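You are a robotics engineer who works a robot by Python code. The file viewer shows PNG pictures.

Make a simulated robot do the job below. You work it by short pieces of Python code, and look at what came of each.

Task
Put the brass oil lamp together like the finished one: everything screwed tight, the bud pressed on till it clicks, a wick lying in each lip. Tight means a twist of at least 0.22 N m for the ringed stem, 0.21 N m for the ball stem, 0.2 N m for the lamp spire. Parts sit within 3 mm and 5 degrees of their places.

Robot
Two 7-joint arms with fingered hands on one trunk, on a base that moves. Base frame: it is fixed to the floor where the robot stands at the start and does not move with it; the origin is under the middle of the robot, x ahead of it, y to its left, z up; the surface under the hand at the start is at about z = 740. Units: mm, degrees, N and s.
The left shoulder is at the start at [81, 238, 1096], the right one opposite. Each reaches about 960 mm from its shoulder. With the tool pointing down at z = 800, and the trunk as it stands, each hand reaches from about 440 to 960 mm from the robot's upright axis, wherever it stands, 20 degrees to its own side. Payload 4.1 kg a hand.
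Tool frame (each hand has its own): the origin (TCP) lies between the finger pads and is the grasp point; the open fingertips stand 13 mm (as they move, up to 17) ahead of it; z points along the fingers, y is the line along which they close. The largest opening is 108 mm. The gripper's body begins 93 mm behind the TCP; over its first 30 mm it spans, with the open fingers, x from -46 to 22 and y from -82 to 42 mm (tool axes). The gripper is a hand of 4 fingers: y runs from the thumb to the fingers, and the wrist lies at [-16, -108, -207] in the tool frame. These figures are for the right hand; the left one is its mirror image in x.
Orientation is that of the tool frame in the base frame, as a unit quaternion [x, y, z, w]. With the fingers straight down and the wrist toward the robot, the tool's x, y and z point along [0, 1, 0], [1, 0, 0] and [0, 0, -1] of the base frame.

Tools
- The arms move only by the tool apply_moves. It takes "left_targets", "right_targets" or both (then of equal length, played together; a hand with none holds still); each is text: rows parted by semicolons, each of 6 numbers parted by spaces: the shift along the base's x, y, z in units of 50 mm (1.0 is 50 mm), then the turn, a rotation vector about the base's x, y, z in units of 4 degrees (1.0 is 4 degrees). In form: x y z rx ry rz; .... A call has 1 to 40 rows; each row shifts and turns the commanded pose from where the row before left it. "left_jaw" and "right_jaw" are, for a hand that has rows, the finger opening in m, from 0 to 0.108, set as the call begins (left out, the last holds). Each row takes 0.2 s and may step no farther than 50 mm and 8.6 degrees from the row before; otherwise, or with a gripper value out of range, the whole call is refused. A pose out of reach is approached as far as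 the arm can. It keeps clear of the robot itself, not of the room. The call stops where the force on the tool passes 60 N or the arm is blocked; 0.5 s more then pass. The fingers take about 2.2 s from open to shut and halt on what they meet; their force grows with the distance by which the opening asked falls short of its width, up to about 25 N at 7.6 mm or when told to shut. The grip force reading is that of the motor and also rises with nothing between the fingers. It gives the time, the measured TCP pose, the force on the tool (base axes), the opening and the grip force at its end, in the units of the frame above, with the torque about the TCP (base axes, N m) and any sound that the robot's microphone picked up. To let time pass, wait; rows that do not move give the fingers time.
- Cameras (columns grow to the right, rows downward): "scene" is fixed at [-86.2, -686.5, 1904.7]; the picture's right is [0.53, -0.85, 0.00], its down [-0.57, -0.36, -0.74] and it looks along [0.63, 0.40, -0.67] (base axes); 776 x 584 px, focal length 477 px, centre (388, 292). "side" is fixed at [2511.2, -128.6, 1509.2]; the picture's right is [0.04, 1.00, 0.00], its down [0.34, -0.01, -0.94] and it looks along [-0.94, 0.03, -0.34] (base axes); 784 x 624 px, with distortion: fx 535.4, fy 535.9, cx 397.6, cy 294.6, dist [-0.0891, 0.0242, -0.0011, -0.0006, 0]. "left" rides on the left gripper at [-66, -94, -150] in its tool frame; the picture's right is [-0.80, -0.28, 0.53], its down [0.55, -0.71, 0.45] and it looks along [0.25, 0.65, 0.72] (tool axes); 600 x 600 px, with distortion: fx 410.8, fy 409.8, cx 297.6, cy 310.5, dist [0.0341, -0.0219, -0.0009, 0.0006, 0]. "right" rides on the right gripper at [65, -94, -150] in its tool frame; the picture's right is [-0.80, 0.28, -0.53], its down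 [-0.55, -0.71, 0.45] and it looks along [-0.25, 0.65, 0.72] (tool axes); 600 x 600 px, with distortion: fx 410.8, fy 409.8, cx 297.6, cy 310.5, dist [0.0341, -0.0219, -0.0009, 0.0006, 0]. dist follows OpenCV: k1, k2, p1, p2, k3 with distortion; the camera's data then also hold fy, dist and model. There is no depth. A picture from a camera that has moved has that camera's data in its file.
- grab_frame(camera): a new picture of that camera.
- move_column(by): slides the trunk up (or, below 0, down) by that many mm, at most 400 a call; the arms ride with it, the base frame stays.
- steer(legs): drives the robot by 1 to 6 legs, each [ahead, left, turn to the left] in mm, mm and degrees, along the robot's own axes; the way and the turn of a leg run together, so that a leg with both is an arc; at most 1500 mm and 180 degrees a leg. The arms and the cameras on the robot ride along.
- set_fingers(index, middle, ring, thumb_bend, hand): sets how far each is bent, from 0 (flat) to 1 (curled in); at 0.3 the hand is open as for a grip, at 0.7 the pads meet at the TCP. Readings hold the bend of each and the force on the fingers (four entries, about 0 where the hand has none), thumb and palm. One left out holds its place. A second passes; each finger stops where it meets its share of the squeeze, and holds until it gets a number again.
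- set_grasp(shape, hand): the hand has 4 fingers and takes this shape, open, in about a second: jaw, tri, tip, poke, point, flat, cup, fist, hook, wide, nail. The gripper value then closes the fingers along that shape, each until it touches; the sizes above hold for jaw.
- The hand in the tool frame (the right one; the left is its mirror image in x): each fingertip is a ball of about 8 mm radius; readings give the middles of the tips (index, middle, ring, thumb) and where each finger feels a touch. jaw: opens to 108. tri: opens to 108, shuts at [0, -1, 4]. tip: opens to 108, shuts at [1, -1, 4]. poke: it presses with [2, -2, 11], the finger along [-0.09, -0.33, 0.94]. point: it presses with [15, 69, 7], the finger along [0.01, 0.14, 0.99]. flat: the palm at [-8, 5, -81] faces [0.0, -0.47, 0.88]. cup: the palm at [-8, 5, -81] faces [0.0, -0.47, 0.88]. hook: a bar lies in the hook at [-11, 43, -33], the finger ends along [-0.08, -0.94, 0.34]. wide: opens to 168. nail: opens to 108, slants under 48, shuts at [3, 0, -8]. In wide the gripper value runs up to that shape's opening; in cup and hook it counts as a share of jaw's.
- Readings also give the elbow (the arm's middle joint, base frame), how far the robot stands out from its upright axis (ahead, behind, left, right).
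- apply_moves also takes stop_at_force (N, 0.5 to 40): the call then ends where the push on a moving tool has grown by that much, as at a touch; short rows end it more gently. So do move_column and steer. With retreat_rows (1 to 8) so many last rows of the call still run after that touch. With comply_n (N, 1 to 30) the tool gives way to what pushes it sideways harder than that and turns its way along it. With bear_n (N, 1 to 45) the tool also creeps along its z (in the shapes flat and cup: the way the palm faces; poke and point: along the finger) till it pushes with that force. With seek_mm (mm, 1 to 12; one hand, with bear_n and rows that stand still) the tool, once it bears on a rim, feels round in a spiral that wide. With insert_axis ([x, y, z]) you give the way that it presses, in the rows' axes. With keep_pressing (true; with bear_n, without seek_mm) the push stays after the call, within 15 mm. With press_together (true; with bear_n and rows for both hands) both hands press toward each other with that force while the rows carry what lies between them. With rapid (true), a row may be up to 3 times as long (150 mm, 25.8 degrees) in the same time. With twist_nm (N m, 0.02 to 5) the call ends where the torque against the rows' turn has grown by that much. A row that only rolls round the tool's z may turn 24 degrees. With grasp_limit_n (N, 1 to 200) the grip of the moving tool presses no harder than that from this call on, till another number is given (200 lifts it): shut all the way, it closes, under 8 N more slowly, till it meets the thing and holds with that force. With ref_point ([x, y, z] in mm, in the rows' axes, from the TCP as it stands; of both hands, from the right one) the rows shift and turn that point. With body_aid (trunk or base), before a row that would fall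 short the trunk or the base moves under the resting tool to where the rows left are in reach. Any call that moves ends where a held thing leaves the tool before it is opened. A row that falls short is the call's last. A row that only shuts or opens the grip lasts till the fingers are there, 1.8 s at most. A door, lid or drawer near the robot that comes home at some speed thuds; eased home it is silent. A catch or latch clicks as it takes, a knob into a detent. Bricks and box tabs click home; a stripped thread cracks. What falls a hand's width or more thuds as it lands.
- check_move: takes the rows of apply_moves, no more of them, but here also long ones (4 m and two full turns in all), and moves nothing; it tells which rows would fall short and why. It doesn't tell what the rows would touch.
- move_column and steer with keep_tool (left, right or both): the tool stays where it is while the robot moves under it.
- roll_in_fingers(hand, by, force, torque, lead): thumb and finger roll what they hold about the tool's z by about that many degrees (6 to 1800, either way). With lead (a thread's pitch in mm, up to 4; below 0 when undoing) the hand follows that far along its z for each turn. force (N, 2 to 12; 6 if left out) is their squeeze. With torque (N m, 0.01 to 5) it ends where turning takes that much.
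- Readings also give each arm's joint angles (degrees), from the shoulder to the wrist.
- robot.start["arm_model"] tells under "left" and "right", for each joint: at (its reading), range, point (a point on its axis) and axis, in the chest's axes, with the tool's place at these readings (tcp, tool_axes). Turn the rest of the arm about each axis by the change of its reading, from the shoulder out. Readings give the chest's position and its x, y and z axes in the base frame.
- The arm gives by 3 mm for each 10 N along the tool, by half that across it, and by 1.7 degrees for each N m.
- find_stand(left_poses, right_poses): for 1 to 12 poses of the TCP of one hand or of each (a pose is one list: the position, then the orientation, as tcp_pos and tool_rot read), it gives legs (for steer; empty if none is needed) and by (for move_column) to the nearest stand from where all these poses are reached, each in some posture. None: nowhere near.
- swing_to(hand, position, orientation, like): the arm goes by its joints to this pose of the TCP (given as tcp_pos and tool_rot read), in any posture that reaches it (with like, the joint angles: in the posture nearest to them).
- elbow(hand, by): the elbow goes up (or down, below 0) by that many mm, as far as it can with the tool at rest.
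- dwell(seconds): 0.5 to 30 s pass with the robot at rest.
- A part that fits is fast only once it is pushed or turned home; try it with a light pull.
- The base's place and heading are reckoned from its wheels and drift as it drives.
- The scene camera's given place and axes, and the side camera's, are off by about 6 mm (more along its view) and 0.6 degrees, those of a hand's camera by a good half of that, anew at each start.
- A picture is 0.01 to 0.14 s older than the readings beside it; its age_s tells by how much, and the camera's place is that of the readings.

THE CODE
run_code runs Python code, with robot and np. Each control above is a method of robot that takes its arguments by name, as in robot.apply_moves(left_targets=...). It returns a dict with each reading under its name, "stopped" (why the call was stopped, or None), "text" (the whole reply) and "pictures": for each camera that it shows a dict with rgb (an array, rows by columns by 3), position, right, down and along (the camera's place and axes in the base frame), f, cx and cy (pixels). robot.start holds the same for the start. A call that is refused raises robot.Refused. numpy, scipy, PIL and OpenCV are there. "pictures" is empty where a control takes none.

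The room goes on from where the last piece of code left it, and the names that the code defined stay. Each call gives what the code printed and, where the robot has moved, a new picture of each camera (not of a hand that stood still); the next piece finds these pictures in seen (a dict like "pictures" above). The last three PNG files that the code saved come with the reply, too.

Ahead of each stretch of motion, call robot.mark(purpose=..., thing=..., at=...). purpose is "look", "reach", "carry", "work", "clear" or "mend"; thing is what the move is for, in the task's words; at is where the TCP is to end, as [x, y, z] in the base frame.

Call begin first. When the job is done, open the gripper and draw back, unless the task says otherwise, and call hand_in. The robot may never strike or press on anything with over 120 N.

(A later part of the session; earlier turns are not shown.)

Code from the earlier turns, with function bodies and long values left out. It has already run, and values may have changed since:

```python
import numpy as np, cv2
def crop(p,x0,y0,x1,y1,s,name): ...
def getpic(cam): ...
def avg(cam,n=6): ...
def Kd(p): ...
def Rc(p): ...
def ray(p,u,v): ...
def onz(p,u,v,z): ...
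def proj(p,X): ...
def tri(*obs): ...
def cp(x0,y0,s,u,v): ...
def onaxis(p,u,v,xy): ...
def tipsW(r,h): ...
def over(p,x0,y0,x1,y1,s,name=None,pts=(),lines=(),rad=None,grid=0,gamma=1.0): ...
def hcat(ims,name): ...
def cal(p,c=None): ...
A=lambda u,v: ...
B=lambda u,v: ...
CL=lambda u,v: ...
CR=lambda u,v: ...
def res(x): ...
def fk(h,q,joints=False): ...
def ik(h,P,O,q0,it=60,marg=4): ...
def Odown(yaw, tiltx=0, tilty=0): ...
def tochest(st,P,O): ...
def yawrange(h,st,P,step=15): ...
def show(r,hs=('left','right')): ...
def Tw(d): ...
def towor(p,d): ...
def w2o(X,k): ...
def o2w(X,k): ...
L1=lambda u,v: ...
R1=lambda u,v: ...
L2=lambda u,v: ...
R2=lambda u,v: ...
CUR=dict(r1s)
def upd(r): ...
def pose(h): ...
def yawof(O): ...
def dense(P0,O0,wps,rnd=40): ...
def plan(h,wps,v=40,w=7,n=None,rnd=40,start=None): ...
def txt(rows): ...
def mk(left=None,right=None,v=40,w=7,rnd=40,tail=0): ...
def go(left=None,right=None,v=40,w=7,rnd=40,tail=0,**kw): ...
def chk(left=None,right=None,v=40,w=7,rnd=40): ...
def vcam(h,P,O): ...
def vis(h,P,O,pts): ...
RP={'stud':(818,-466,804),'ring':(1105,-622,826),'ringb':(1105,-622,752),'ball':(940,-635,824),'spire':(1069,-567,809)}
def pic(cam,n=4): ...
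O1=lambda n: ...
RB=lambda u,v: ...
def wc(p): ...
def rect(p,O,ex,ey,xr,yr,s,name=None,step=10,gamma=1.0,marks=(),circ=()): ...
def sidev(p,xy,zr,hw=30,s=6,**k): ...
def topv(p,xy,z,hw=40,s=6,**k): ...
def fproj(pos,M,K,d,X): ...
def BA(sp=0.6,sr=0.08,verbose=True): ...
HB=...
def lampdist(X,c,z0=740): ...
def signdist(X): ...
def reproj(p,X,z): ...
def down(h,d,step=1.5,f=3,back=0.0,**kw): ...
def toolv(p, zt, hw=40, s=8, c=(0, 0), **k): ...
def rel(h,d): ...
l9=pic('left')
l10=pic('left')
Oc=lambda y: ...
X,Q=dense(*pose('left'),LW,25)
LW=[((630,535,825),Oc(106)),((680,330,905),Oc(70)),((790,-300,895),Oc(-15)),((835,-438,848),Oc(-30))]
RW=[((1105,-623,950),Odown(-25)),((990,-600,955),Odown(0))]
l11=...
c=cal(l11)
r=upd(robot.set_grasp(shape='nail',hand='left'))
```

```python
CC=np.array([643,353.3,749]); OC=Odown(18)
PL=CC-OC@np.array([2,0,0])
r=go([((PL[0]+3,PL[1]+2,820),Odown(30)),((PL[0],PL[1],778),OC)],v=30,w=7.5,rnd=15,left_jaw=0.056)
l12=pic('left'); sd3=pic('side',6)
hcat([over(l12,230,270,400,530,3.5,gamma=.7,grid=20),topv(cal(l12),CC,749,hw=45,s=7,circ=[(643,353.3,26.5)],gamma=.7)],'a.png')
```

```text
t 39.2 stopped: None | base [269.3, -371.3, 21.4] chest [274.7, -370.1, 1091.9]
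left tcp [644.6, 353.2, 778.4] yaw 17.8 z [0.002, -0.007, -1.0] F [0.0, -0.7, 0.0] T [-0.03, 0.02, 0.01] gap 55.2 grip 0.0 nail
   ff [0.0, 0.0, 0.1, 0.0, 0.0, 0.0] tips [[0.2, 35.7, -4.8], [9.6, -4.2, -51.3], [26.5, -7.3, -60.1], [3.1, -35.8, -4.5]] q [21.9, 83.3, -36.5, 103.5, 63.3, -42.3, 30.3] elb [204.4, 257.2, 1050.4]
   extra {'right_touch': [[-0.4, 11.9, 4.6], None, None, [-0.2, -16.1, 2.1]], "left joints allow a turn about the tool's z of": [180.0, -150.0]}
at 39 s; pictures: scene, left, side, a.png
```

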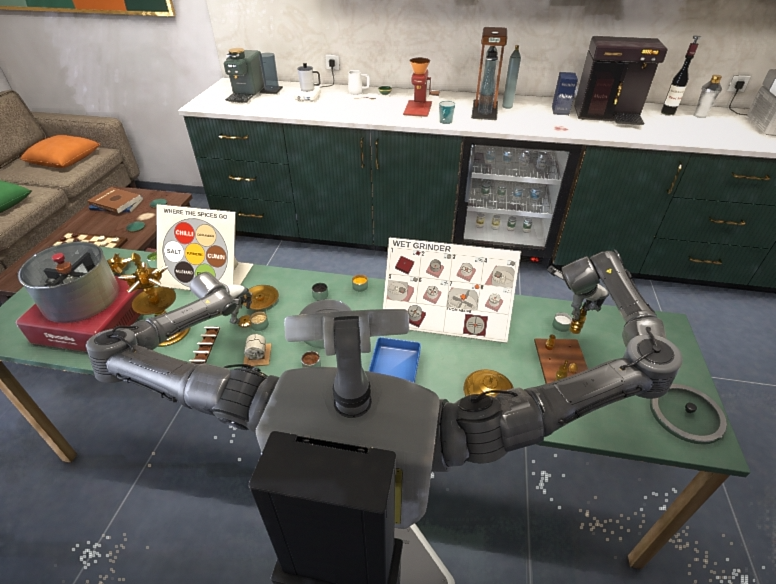

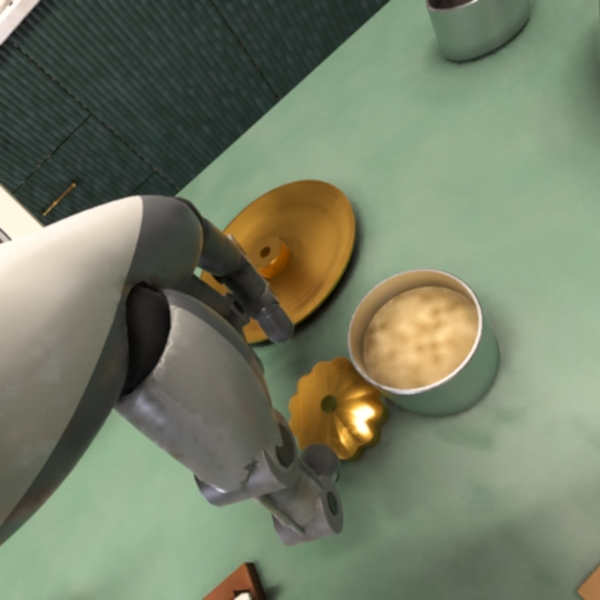

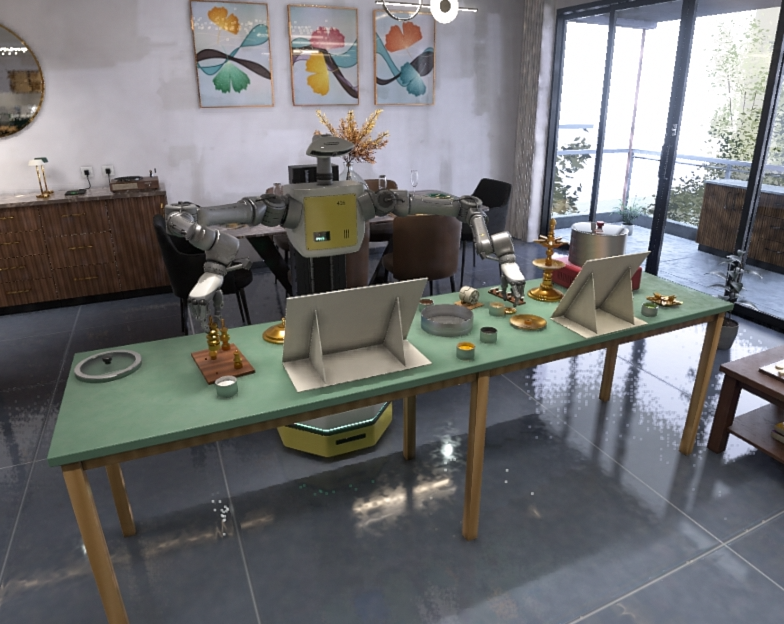

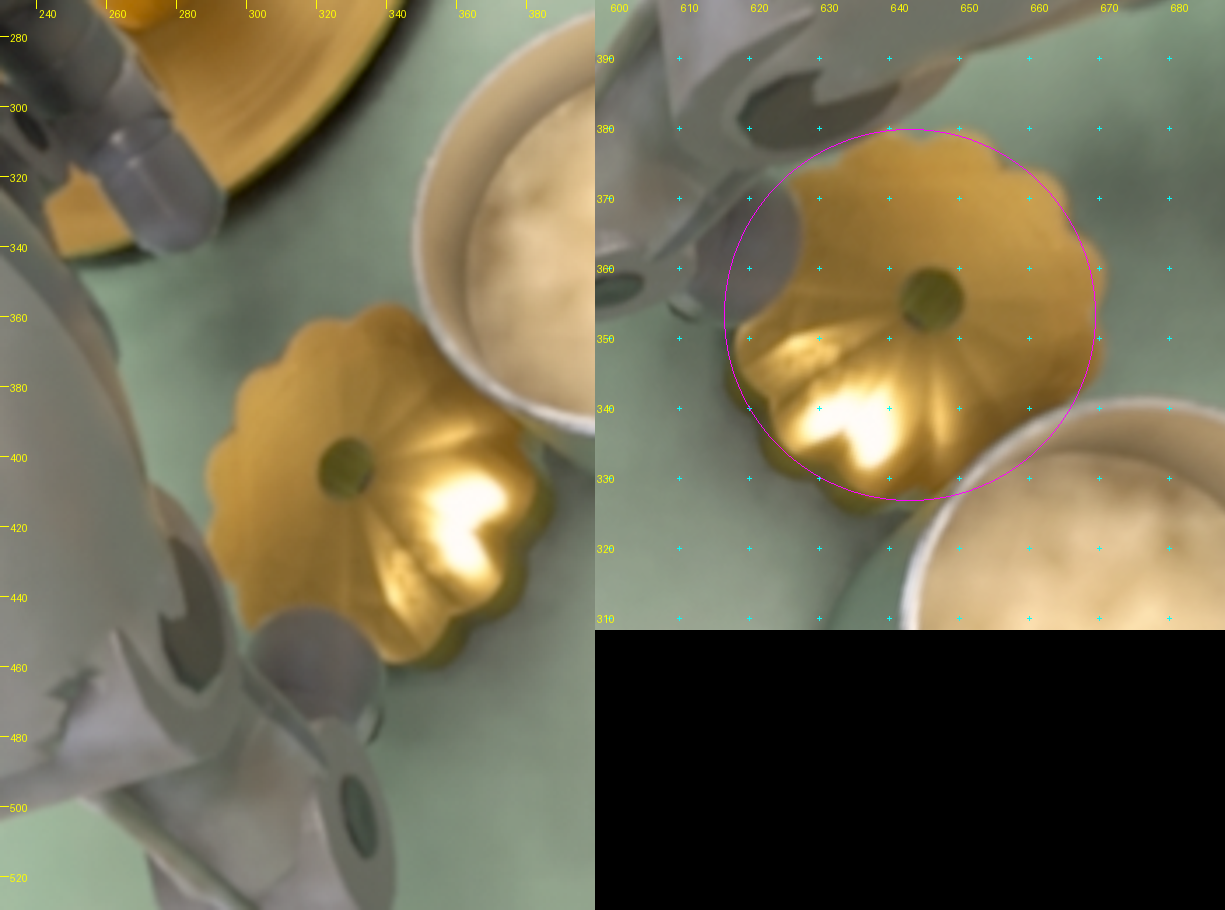

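```python
PL=np.array([644.7,353.3,749])-OC@np.array([1.8,0,0])
r=go([((PL[0],PL[1],765),OC),((PL[0],PL[1],749),OC)],v=9,w=3,rnd=4)
r=down('left',8,1.0,2.5)
l13=pic('left'); toolv(l13,CUR['left_tcp_pos'][2]-749,gamma=.7,hw=45,s=7,circ=[(1.8,0,26.5)],name='a.png')
```

```text
t 40.6 stopped: None | base [269.3, -371.3, 21.4] chest [274.7, -370.1, 1091.9]
left tcp [645.6, 351.1, 748.3] yaw 18.0 z [0.001, 0.004, -1.0] F [-0.5, 0.1, -0.8] T [0.01, 0.01, 0.02] gap 55.2 grip 0.2 nail
   ff [0.1, 0.0, 0.1, 0.0, 0.0, 0.0] tips [[0.2, 35.7, -4.8], [9.6, -4.2, -51.3], [26.5, -7.3, -60.1], [3.1, -35.8, -4.5]] q [20.4, 80.4, -37.3, 102.3, 58.6, -40.9, 31.6] elb [206.0, 256.1, 1030.2]
   extra {'right_touch': [[0.0, 12.8, 3.5], None, None, [0.2, -16.0, 1.6]], "left joints allow a turn about the tool's z of": [180.0, -150.0]}
t 42.2 stopped: stopped in row 6 (left hand): the force on the tool changed by as much as was asked; the commanded pose now lies on the row's line, as far along as the tool got | base [269.3, -371.3, 21.4] chest [274.7, -370.1, 1091.9]
left tcp [645.4, 350.7, 745.6] yaw 18.0 z [0.001, 0.004, -1.0] F [-1.0, 0.2, 0.5] T [-0.01, -0.02, 0.01] gap 55.8 grip 0.0 nail
   ff [0.0, 0.1, 0.0, 0.0, 0.0, 0.1] tips [[0.2, 35.7, -4.8], [9.6, -4.2, -51.3], [26.5, -7.3, -60.1], [3.1, -35.8, -4.5]] q [20.3, 80.0, -37.4, 102.0, 58.3, -40.8, 31.6] elb [207.7, 253.8, 1028.1]
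   extra {'right_touch': [[-0.5, 12.0, 3.4], None, None, [0.4, -16.3, 2.7]], "left joints allow a turn about the tool's z of": [170.0, -150.0], 'stopped in row 6 (left hand)': "the force on the tool changed by as much as was asked; the commanded pose now lies on the row's line, as far along as the tool got"}
at 42 s; pictures: scene, left, side, a.png
```

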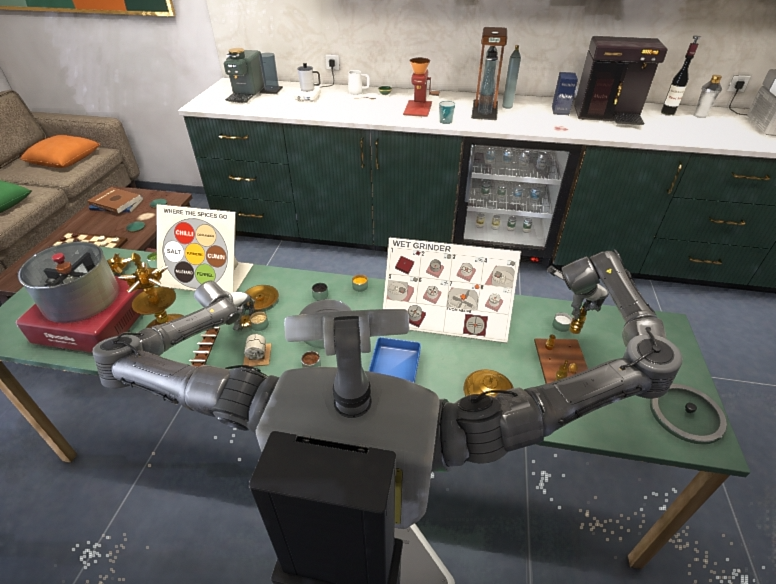

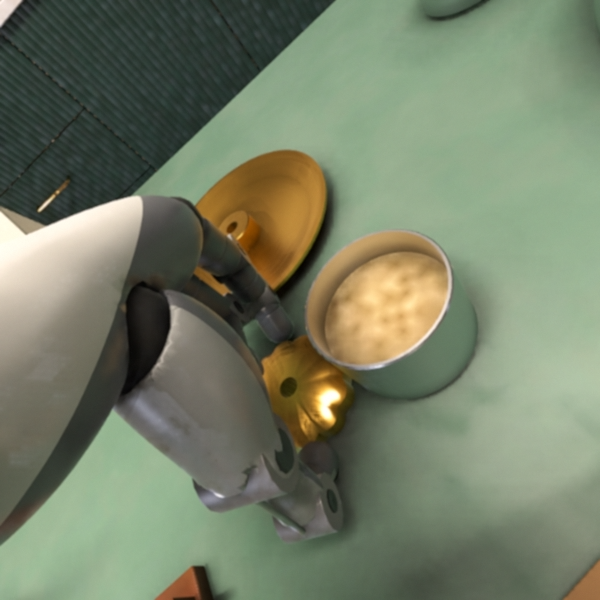

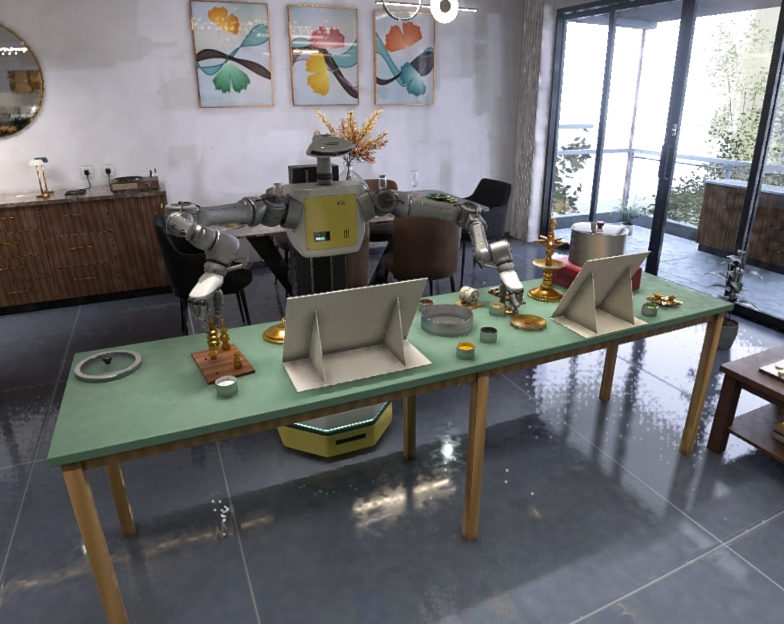

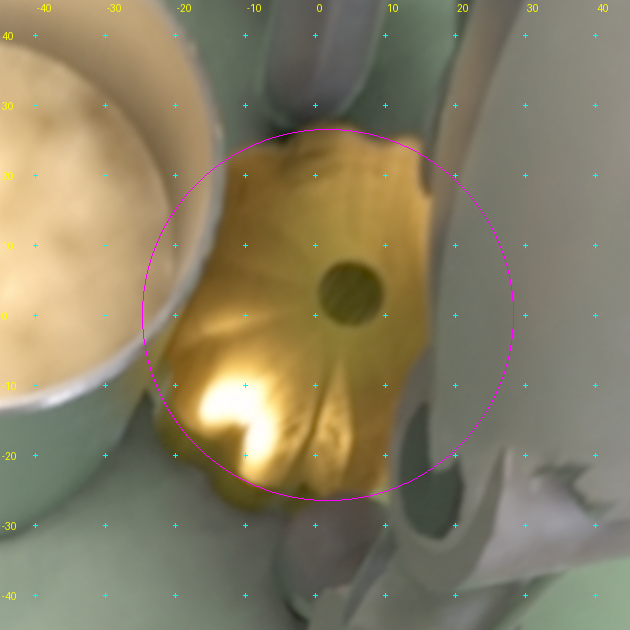

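```python
Z=lambda n:txt(np.zeros((n,6)))
r=upd(robot.apply_moves(left_targets=Z(3),bear_n=3.5)); show(r,['left'])
r=upd(robot.apply_moves(left_targets=Z(7),bear_n=3.5,left_jaw=0.0,grasp_limit_n=9)); show(r,['left'])
l14=pic('left'); toolv(l14,CUR['left_tcp_pos'][2]-749,gamma=.7,hw=45,s=7,circ=[(1.8,0,26.5)],name='a.png')
```

```text
t 43.4 stopped: None | base [269.3, -371.3, 21.4] chest [275.3, -369.4, 1091.3]
left tcp [645.8, 350.9, 745.3] yaw 18.0 z [-0.001, 0.006, -1.0] F [-1.1, 0.0, 2.2] T [0.01, 0.05, 0.02] gap 55.8 grip 0.0 nail
   ff [1.2, 0.0, 0.0, 0.1, 1.8, 0.0] tips [[0.2, 35.7, -4.8], [9.6, -4.2, -51.3], [26.5, -7.3, -60.1], [3.1, -35.8, -4.5]] q [20.4, 79.9, -37.4, 101.8, 58.1, -40.8, 31.6] elb [208.1, 255.5, 1027.0]
   extra {'left_mean force': [-0.24, 0.28, 2.8], 'left_touch': [[-4.1, 34.9, 4.1], None, None, [-2.6, -35.9, 4.8]], 'right_mean force': [0.0, -0.15, -4.49], 'right_touch': [[0.4, 11.6, 3.9], None, None, [-0.3, -15.4, 2.1]], "left joints allow a turn about the tool's z of": [170.0, -150.0]}
t 45.2 stopped: None | base [269.3, -371.3, 21.4] chest [275.2, -369.3, 1091.3]
left tcp [645.5, 350.0, 743.1] yaw 17.8 z [-0.003, 0.002, -1.0] F [-1.9, 1.1, 2.1] T [-0.07, 0.12, -0.06] gap 50.5 grip 9.1 nail
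   ff [6.7, 0.1, 0.0, 0.1, 10.1, 0.0] tips [[-0.1, 29.8, -6.5], [10.5, -3.9, -62.1], [27.1, -5.2, -70.1], [1.8, -33.1, -7.3]] q [20.4, 79.7, -37.6, 101.7, 58.2, -40.9, 31.4] elb [205.6, 256.7, 1025.7]
   extra {'left_mean force': [-0.71, 0.33, 2.51], 'left_touch': [[-0.3, 25.2, -7.0], None, None, [-0.5, -29.0, -4.5]], 'right_mean force': [0.1, 0.06, -4.68], 'right_touch': [[-0.2, 11.7, 4.3], None, None, [0.1, -16.0, 1.3]], "left joints allow a turn about the tool's z of": [170.0, -150.0]}
at 45 s; pictures: scene, left, side, a.png
```

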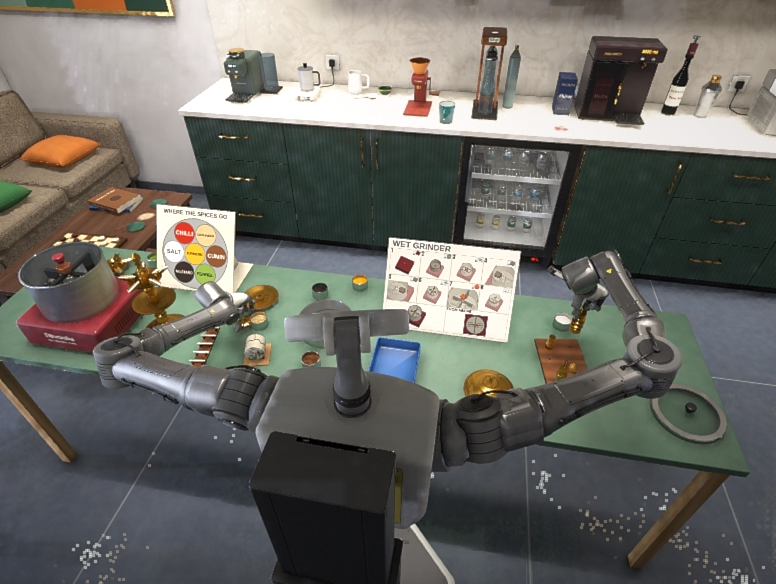

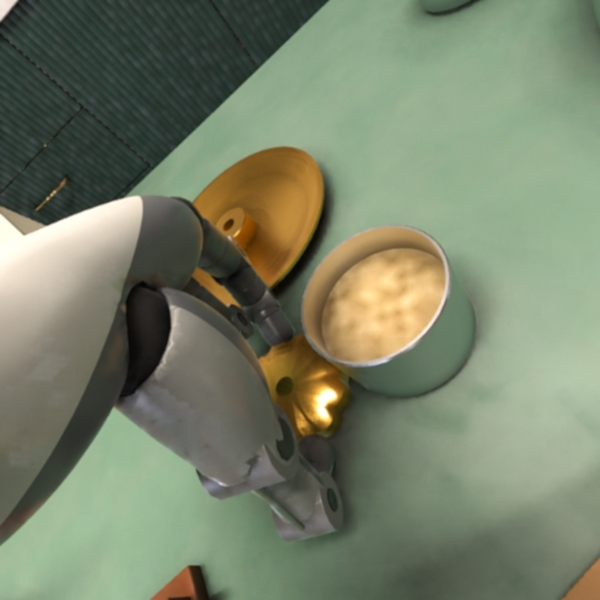

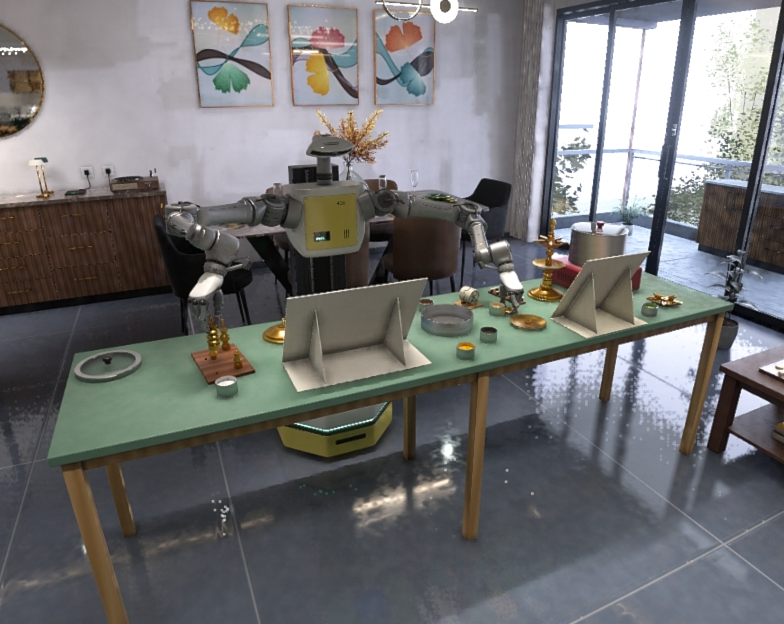

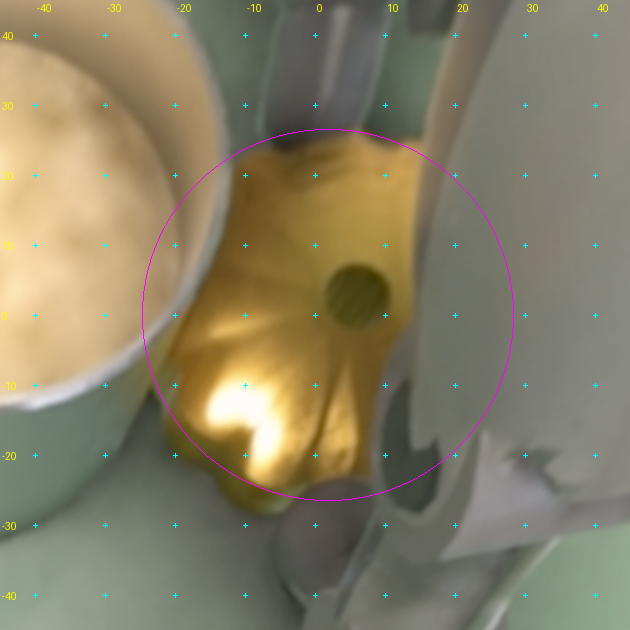

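```python
PL,OL=pose('left')
robot.mark(purpose='carry',thing='lamp collar',at=[835,-438,848])
r=go([(PL+[-1,3,18],OL)],v=7,w=3,tail=2)
l15=pic('left',2)
r=upd(robot.dwell(seconds=1.5)); show(r,['left'])
l16=pic('left',2)
hcat([over(p,250,320,370,470,4.2,gamma=.7,grid=10) for p in (l14,l15,l16)],'a.png')
```

```text
t 47.1 stopped: None | base [269.3, -371.3, 21.4] chest [276.1, -369.3, 1092.5]
left tcp [645.4, 353.3, 759.4] yaw 18.0 z [0.001, 0.004, -1.0] F [-0.5, -0.2, -1.7] T [-0.02, 0.0, 0.0] gap 51.2 grip 8.5 nail
   ff [6.9, 0.0, 0.1, 0.1, 6.7, 0.0] tips [[-0.2, 30.9, -6.3], [10.5, -2.1, -62.6], [27.1, -4.2, -71.3], [2.6, -33.0, -7.4]] q [20.8, 81.4, -36.9, 102.6, 60.1, -41.4, 31.0] elb [205.0, 254.1, 1039.2]
   extra {'left_mean force': [-0.01, 0.16, -2.37], 'left_touch': [[0.0, 26.5, -6.2], None, None, [1.7, -25.9, -6.4]], 'right_mean force': [0.22, 0.2, -4.76], 'right_touch': [[-0.4, 11.7, 4.3], None, None, [-0.1, -16.3, 2.4]], "left joints allow a turn about the tool's z of": [180.0, -150.0]}
t 48.6 stopped: None | base [269.3, -371.3, 21.4] chest [276.1, -369.3, 1092.5]
left tcp [645.4, 353.3, 759.3] yaw 18.0 z [0.001, 0.004, -1.0] F [0.2, -0.3, -2.2] T [-0.01, -0.02, 0.03] gap 51.1 grip 9.6 nail
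   ff [7.5, 0.0, 0.0, 0.0, 7.4, 0.0] tips [[-0.2, 30.9, -6.3], [10.5, -2.1, -62.6], [27.1, -4.2, -71.3], [2.6, -33.0, -7.4]] q [20.8, 81.4, -36.9, 102.6, 60.1, -41.4, 31.0] elb [205.0, 254.1, 1039.2]
   extra {'left_mean force': [-0.12, 0.1, -1.93], 'left_touch': [[-0.1, 25.4, -5.8], None, None, [1.9, -26.0, -6.8]], 'right_mean force': [0.16, -0.26, -4.91], 'right_touch': [[0.4, 12.8, 3.7], None, None, [-0.3, -15.9, 1.9]]}
at 49 s; pictures: scene, left, side, a.png
```

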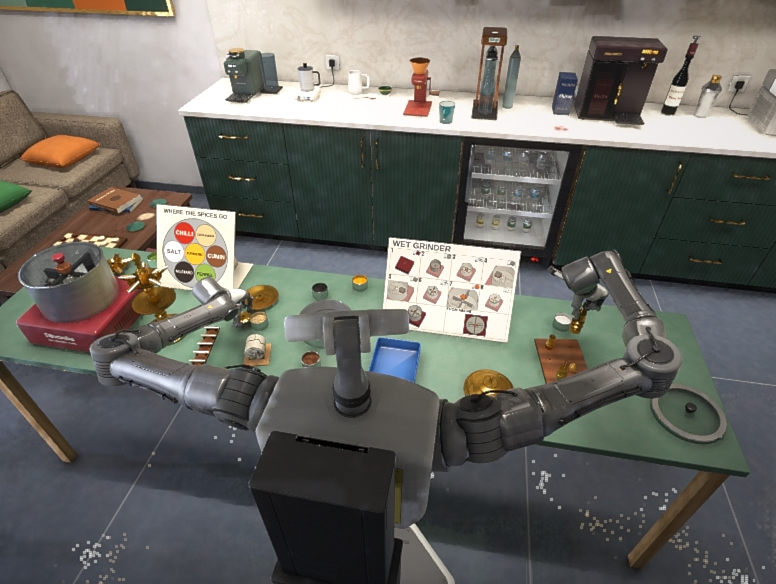

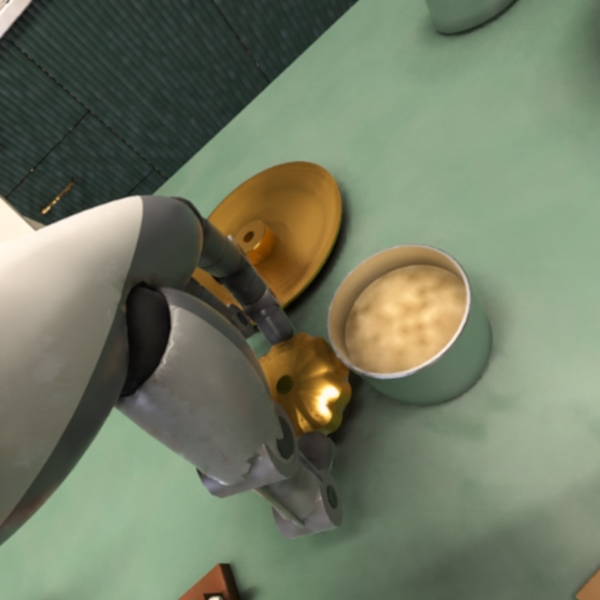

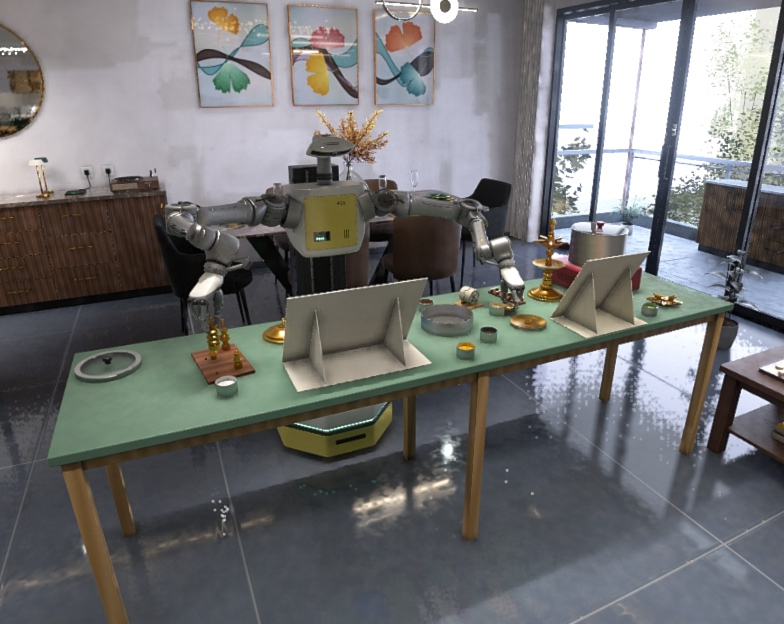

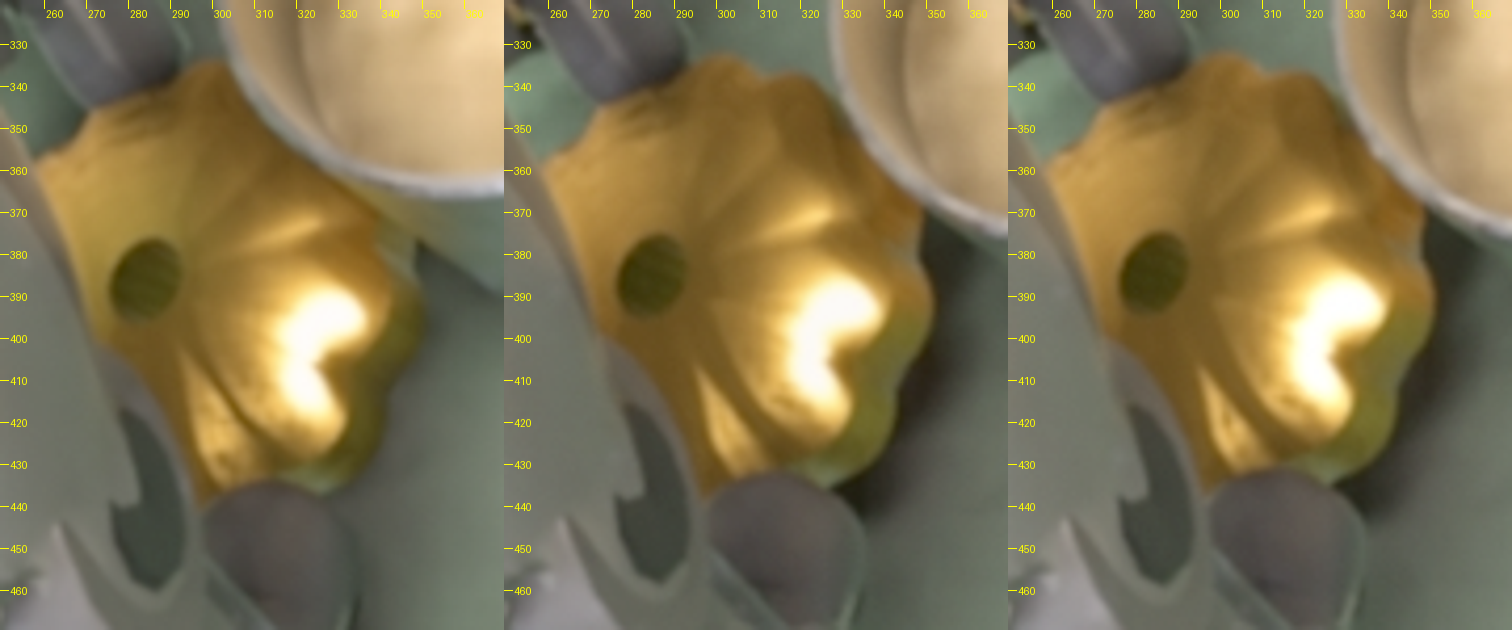

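```python
LW=[((646,362,815),Odown(18)),((715,340,828),Odown(15)),((790,-300,835),Odown(-22)),((833,-441,835),Odown(-30))]
RW=[((1105,-622,945),Odown(-25)),((990,-600,945),Odown(0))]
m=mk(LW,RW,27,6,22); print(m['left_targets'].count(';')+1)
c=robot.check_move(**m); print(c['text'][:200])
if c['text'].startswith('every row'):
    r=go(LW,RW,v=27,w=6,rnd=22)
    l17=pic('left'); r17=pic('right')
    hcat([topv(cal(l17),(818,-470),804,hw=40,s=8,circ=[(818,-470,3.75)],gamma=.7),toolv(l17,-11,circ=[(2,0,4.5)],gamma=.7)],'a.png')
```

```text
36
every row is in reach
left fingertips at the last pose, as now bent (base frame): [[859.0, -455.0, 841.0], [835.0, -430.0, 898.0], [841.0, -414.0, 906.0], [805.0, -422.0, 843.0]]
right fingertips at t
t 57.1 stopped: None | base [269.3, -371.3, 21.4] chest [277.1, -372.8, 1092.2]
left tcp [831.8, -438.8, 834.7] yaw -29.7 z [-0.006, -0.006, -1.0] F [0.4, 1.0, -2.3] T [-0.03, -0.02, 0.0] gap 50.3 grip 9.2 nail
   ff [6.4, 0.0, 0.0, 0.0, 6.4, 0.1] tips [[-0.2, 30.9, -6.3], [10.5, -2.1, -62.6], [27.1, -4.2, -71.3], [1.1, -31.3, -8.2]] q [68.1, 3.6, -67.8, 101.6, 37.9, -79.9, 52.5] elb [616.7, -65.7, 951.2]
right tcp [990.9, -600.2, 946.0] yaw -0.5 z [-0.008, 0.003, -1.0] F [-0.8, 0.5, -4.6] T [0.01, -0.02, -0.01] gap 20.9 grip 14.5 tip
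   ff [13.9, 0.0, 0.0, 0.0, 13.6, 0.0] tips [[2.1, 15.7, 4.2], [-9.5, -3.0, -64.5], [-28.4, -5.5, -71.2], [-1.2, -21.9, 2.6]] q [62.2, 96.6, -57.7, 103.0, -105.7, 64.0, -128.7] elb [659.4, -864.4, 1186.6]
   extra {'left_touch': [[0.1, 26.1, -4.3], None, None, [1.0, -26.3, -5.6]], 'right_touch': [[0.7, 12.1, 3.9], None, None, [-0.3, -17.3, 1.9]], "left joints allow a turn about the tool's z of": [120.0, -110.0], "right joints allow a turn about the tool's z of": [320.0, -20.0]}
at 57 s; pictures: scene, right, left, side, a.png
```

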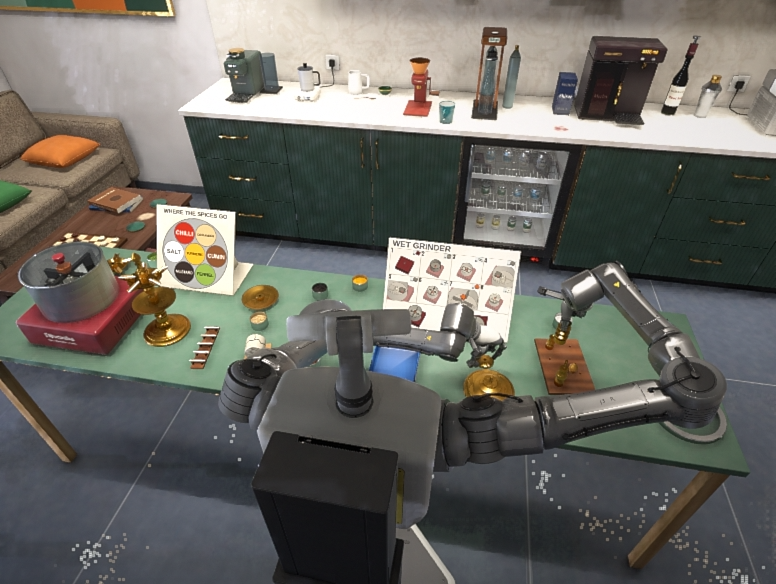

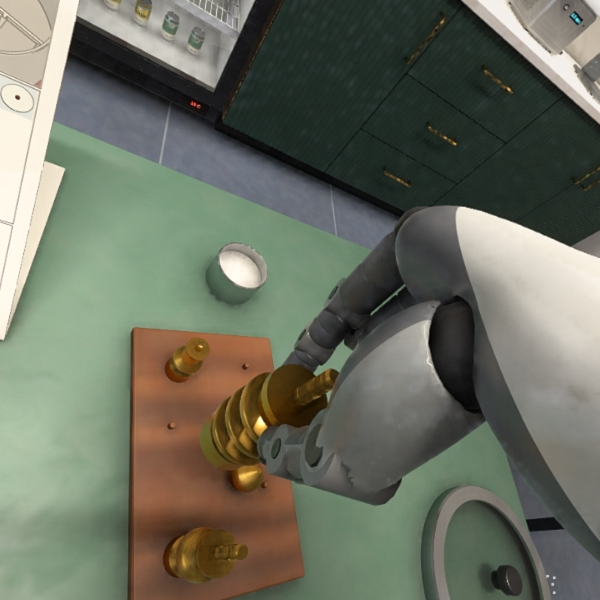

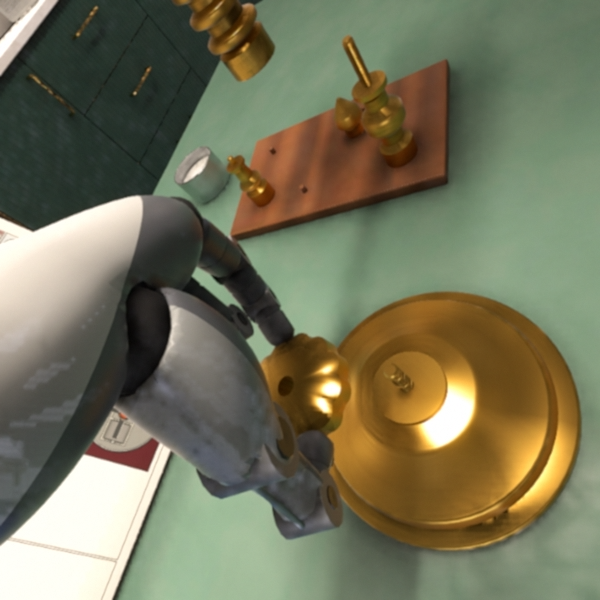

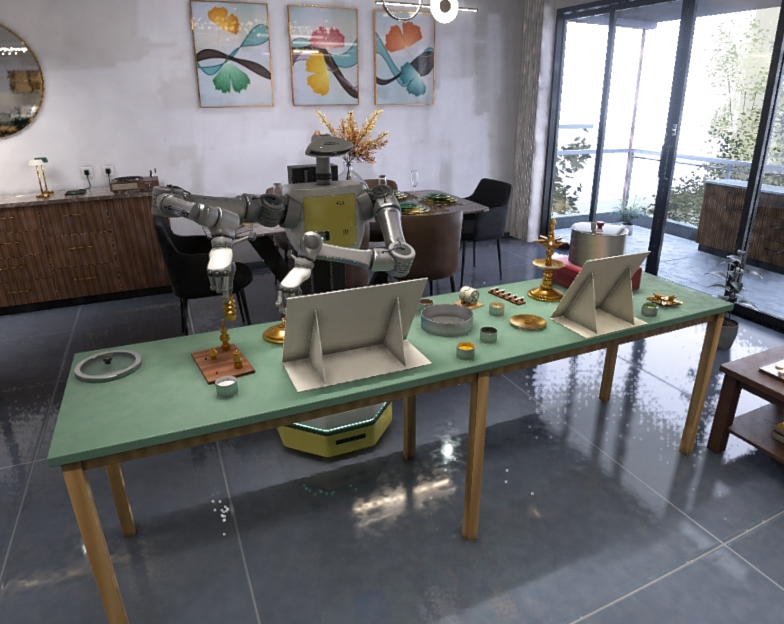

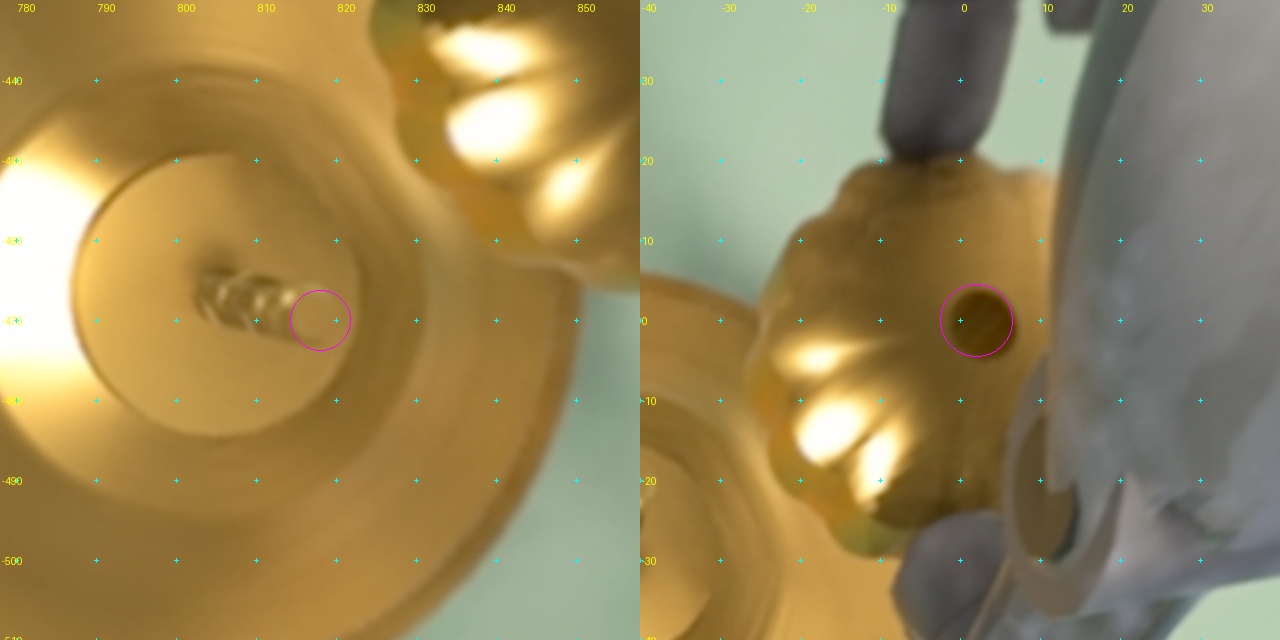

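```python
STUD=np.array([817.6,-469.9,804]); OL=Odown(-30)
PL=STUD-OL@np.array([3.1,-0.2,0])
robot.mark(purpose='carry',thing='lamp collar',at=[float(PL[0]),float(PL[1]),781])
r=go([((PL[0]+2,PL[1]+4,820),OL),((PL[0],PL[1],811),OL)],v=12,w=3,rnd=5)
print('err',pose('left')[0]-PL)
e=PL-pose('left')[0]; 
rows=[[e[0]/50,e[1]/50,-1/50,0,0,0]]+[[0,0,-1.2/50,0,0,0]]*7
r=upd(robot.apply_moves(left_targets=txt(rows),stop_at_force=2.5)); show(r,['left'])
l18=pic('left'); toolv(l18,-10.2,circ=[(3.1,-0.2,4.5)],gamma=.7,hw=35,s=10,name='a.png')
```

```text
t 58.8 stopped: None | base [269.3, -371.3, 21.4] chest [277.4, -372.3, 1090.5]
left tcp [815.8, -474.0, 811.1] yaw -30.3 z [0.002, 0.001, -1.0] F [0.3, -0.3, -2.4] T [-0.04, 0.0, 0.0] gap 50.6 grip 8.8 nail
   ff [6.2, 0.0, 0.1, 0.1, 6.2, 0.0] tips [[-0.2, 30.9, -6.3], [10.5, -2.1, -62.6], [27.1, -4.2, -71.3], [2.5, -30.9, -7.5]] q [67.5, -0.3, -71.7, 99.4, 34.6, -79.0, 55.5] elb [616.0, -91.0, 938.6]
   extra {'left_touch': [[-0.1, 25.8, -4.9], None, None, [1.0, -26.4, -5.9]], 'right_touch': [[-0.8, 12.3, 3.9], None, None, [0.2, -15.8, 2.4]], "left joints allow a turn about the tool's z of": [120.0, -50.0]}
err [-0.4 -1.3  7.1]
t 60.5 stopped: stopped in row 6 (left hand): the force on the tool changed by as much as was asked; the commanded pose now lies on the row's line, as far along as the tool got | base [269.2, -371.2, 21.4] chest [276.2, -371.5, 1091.9]
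left tcp [815.6, -471.7, 808.2] yaw -30.3 z [0.002, 0.001, -1.0] F [-7.0, 4.3, 2.1] T [0.05, 0.0, 0.03] gap 31.9 grip 8.9 nail
   ff [0.0, 0.1, 0.1, 0.0, 8.3, 0.0] tips [[-3.2, 15.6, -10.0], [10.5, -2.1, -62.6], [27.1, -4.2, -71.3], [0.1, -28.0, -8.7]] q [67.0, -0.1, -72.0, 99.5, 34.2, -78.7, 55.4] elb [615.9, -88.9, 938.6]
   extra {'left_touch': [None, None, None, [3.9, -22.9, -1.1]], 'right_touch': [[-0.6, 12.3, 4.0], None, None, [0.2, -16.2, 2.7]], "left joints allow a turn about the tool's z of": [120.0, -50.0], 'stopped in row 6 (left hand)': "the force on the tool changed by as much as was asked; the commanded pose now lies on the row's line, as far along as the tool got"}
at 64 s; pictures: scene, left, side, a.png
```

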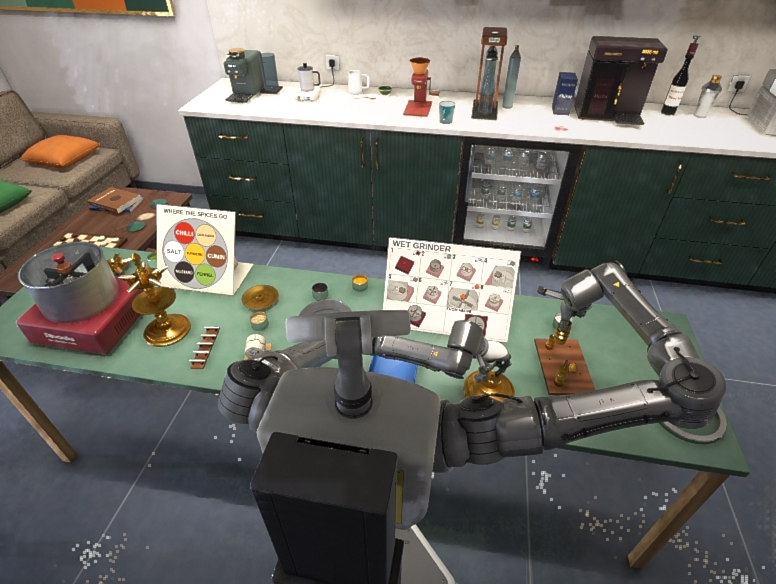

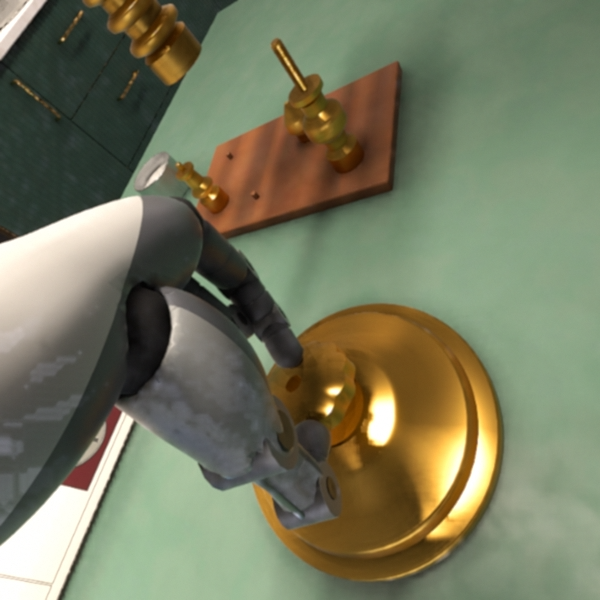

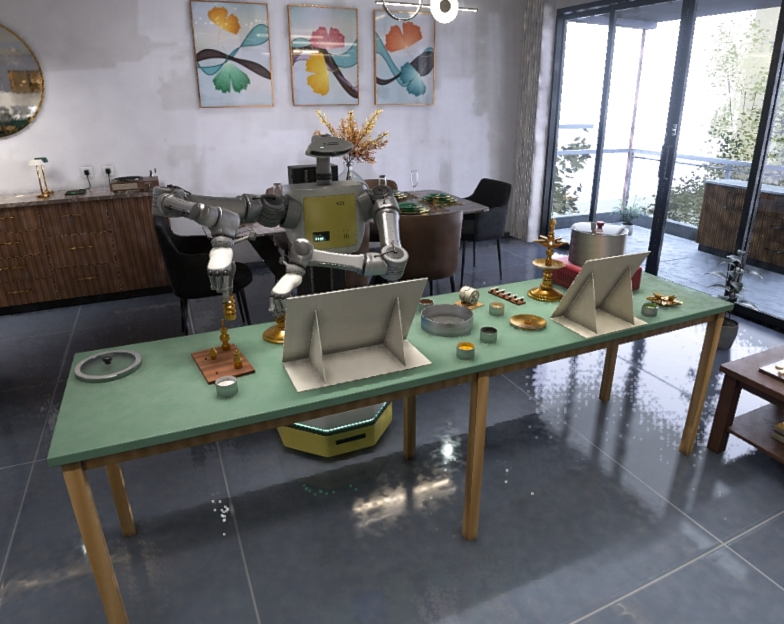

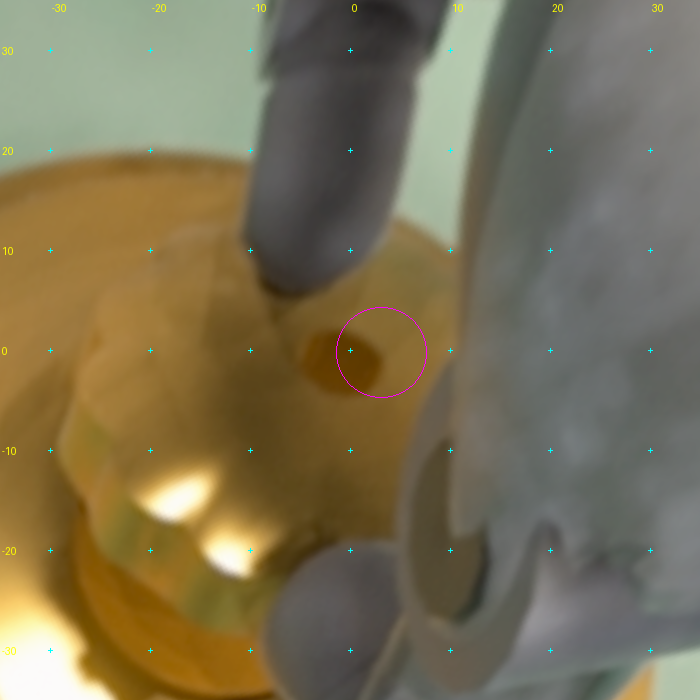

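```python
sc4=pic('scene',6); sd4=pic('side',6)
hcat([over(sc4,460,340,525,415,9,grid=10),over(sd4,255,295,305,350,12,grid=10)],'a.png')
hcat([over(l18,250,300,410,470,5,gamma=.8,grid=10),topv(cal(l18),(818,-470),744,hw=90,s=4,circ=[(817.4,-469.6,75)])],'b.png')
```

```text
at 75 s; pictures: a.png, b.png
```

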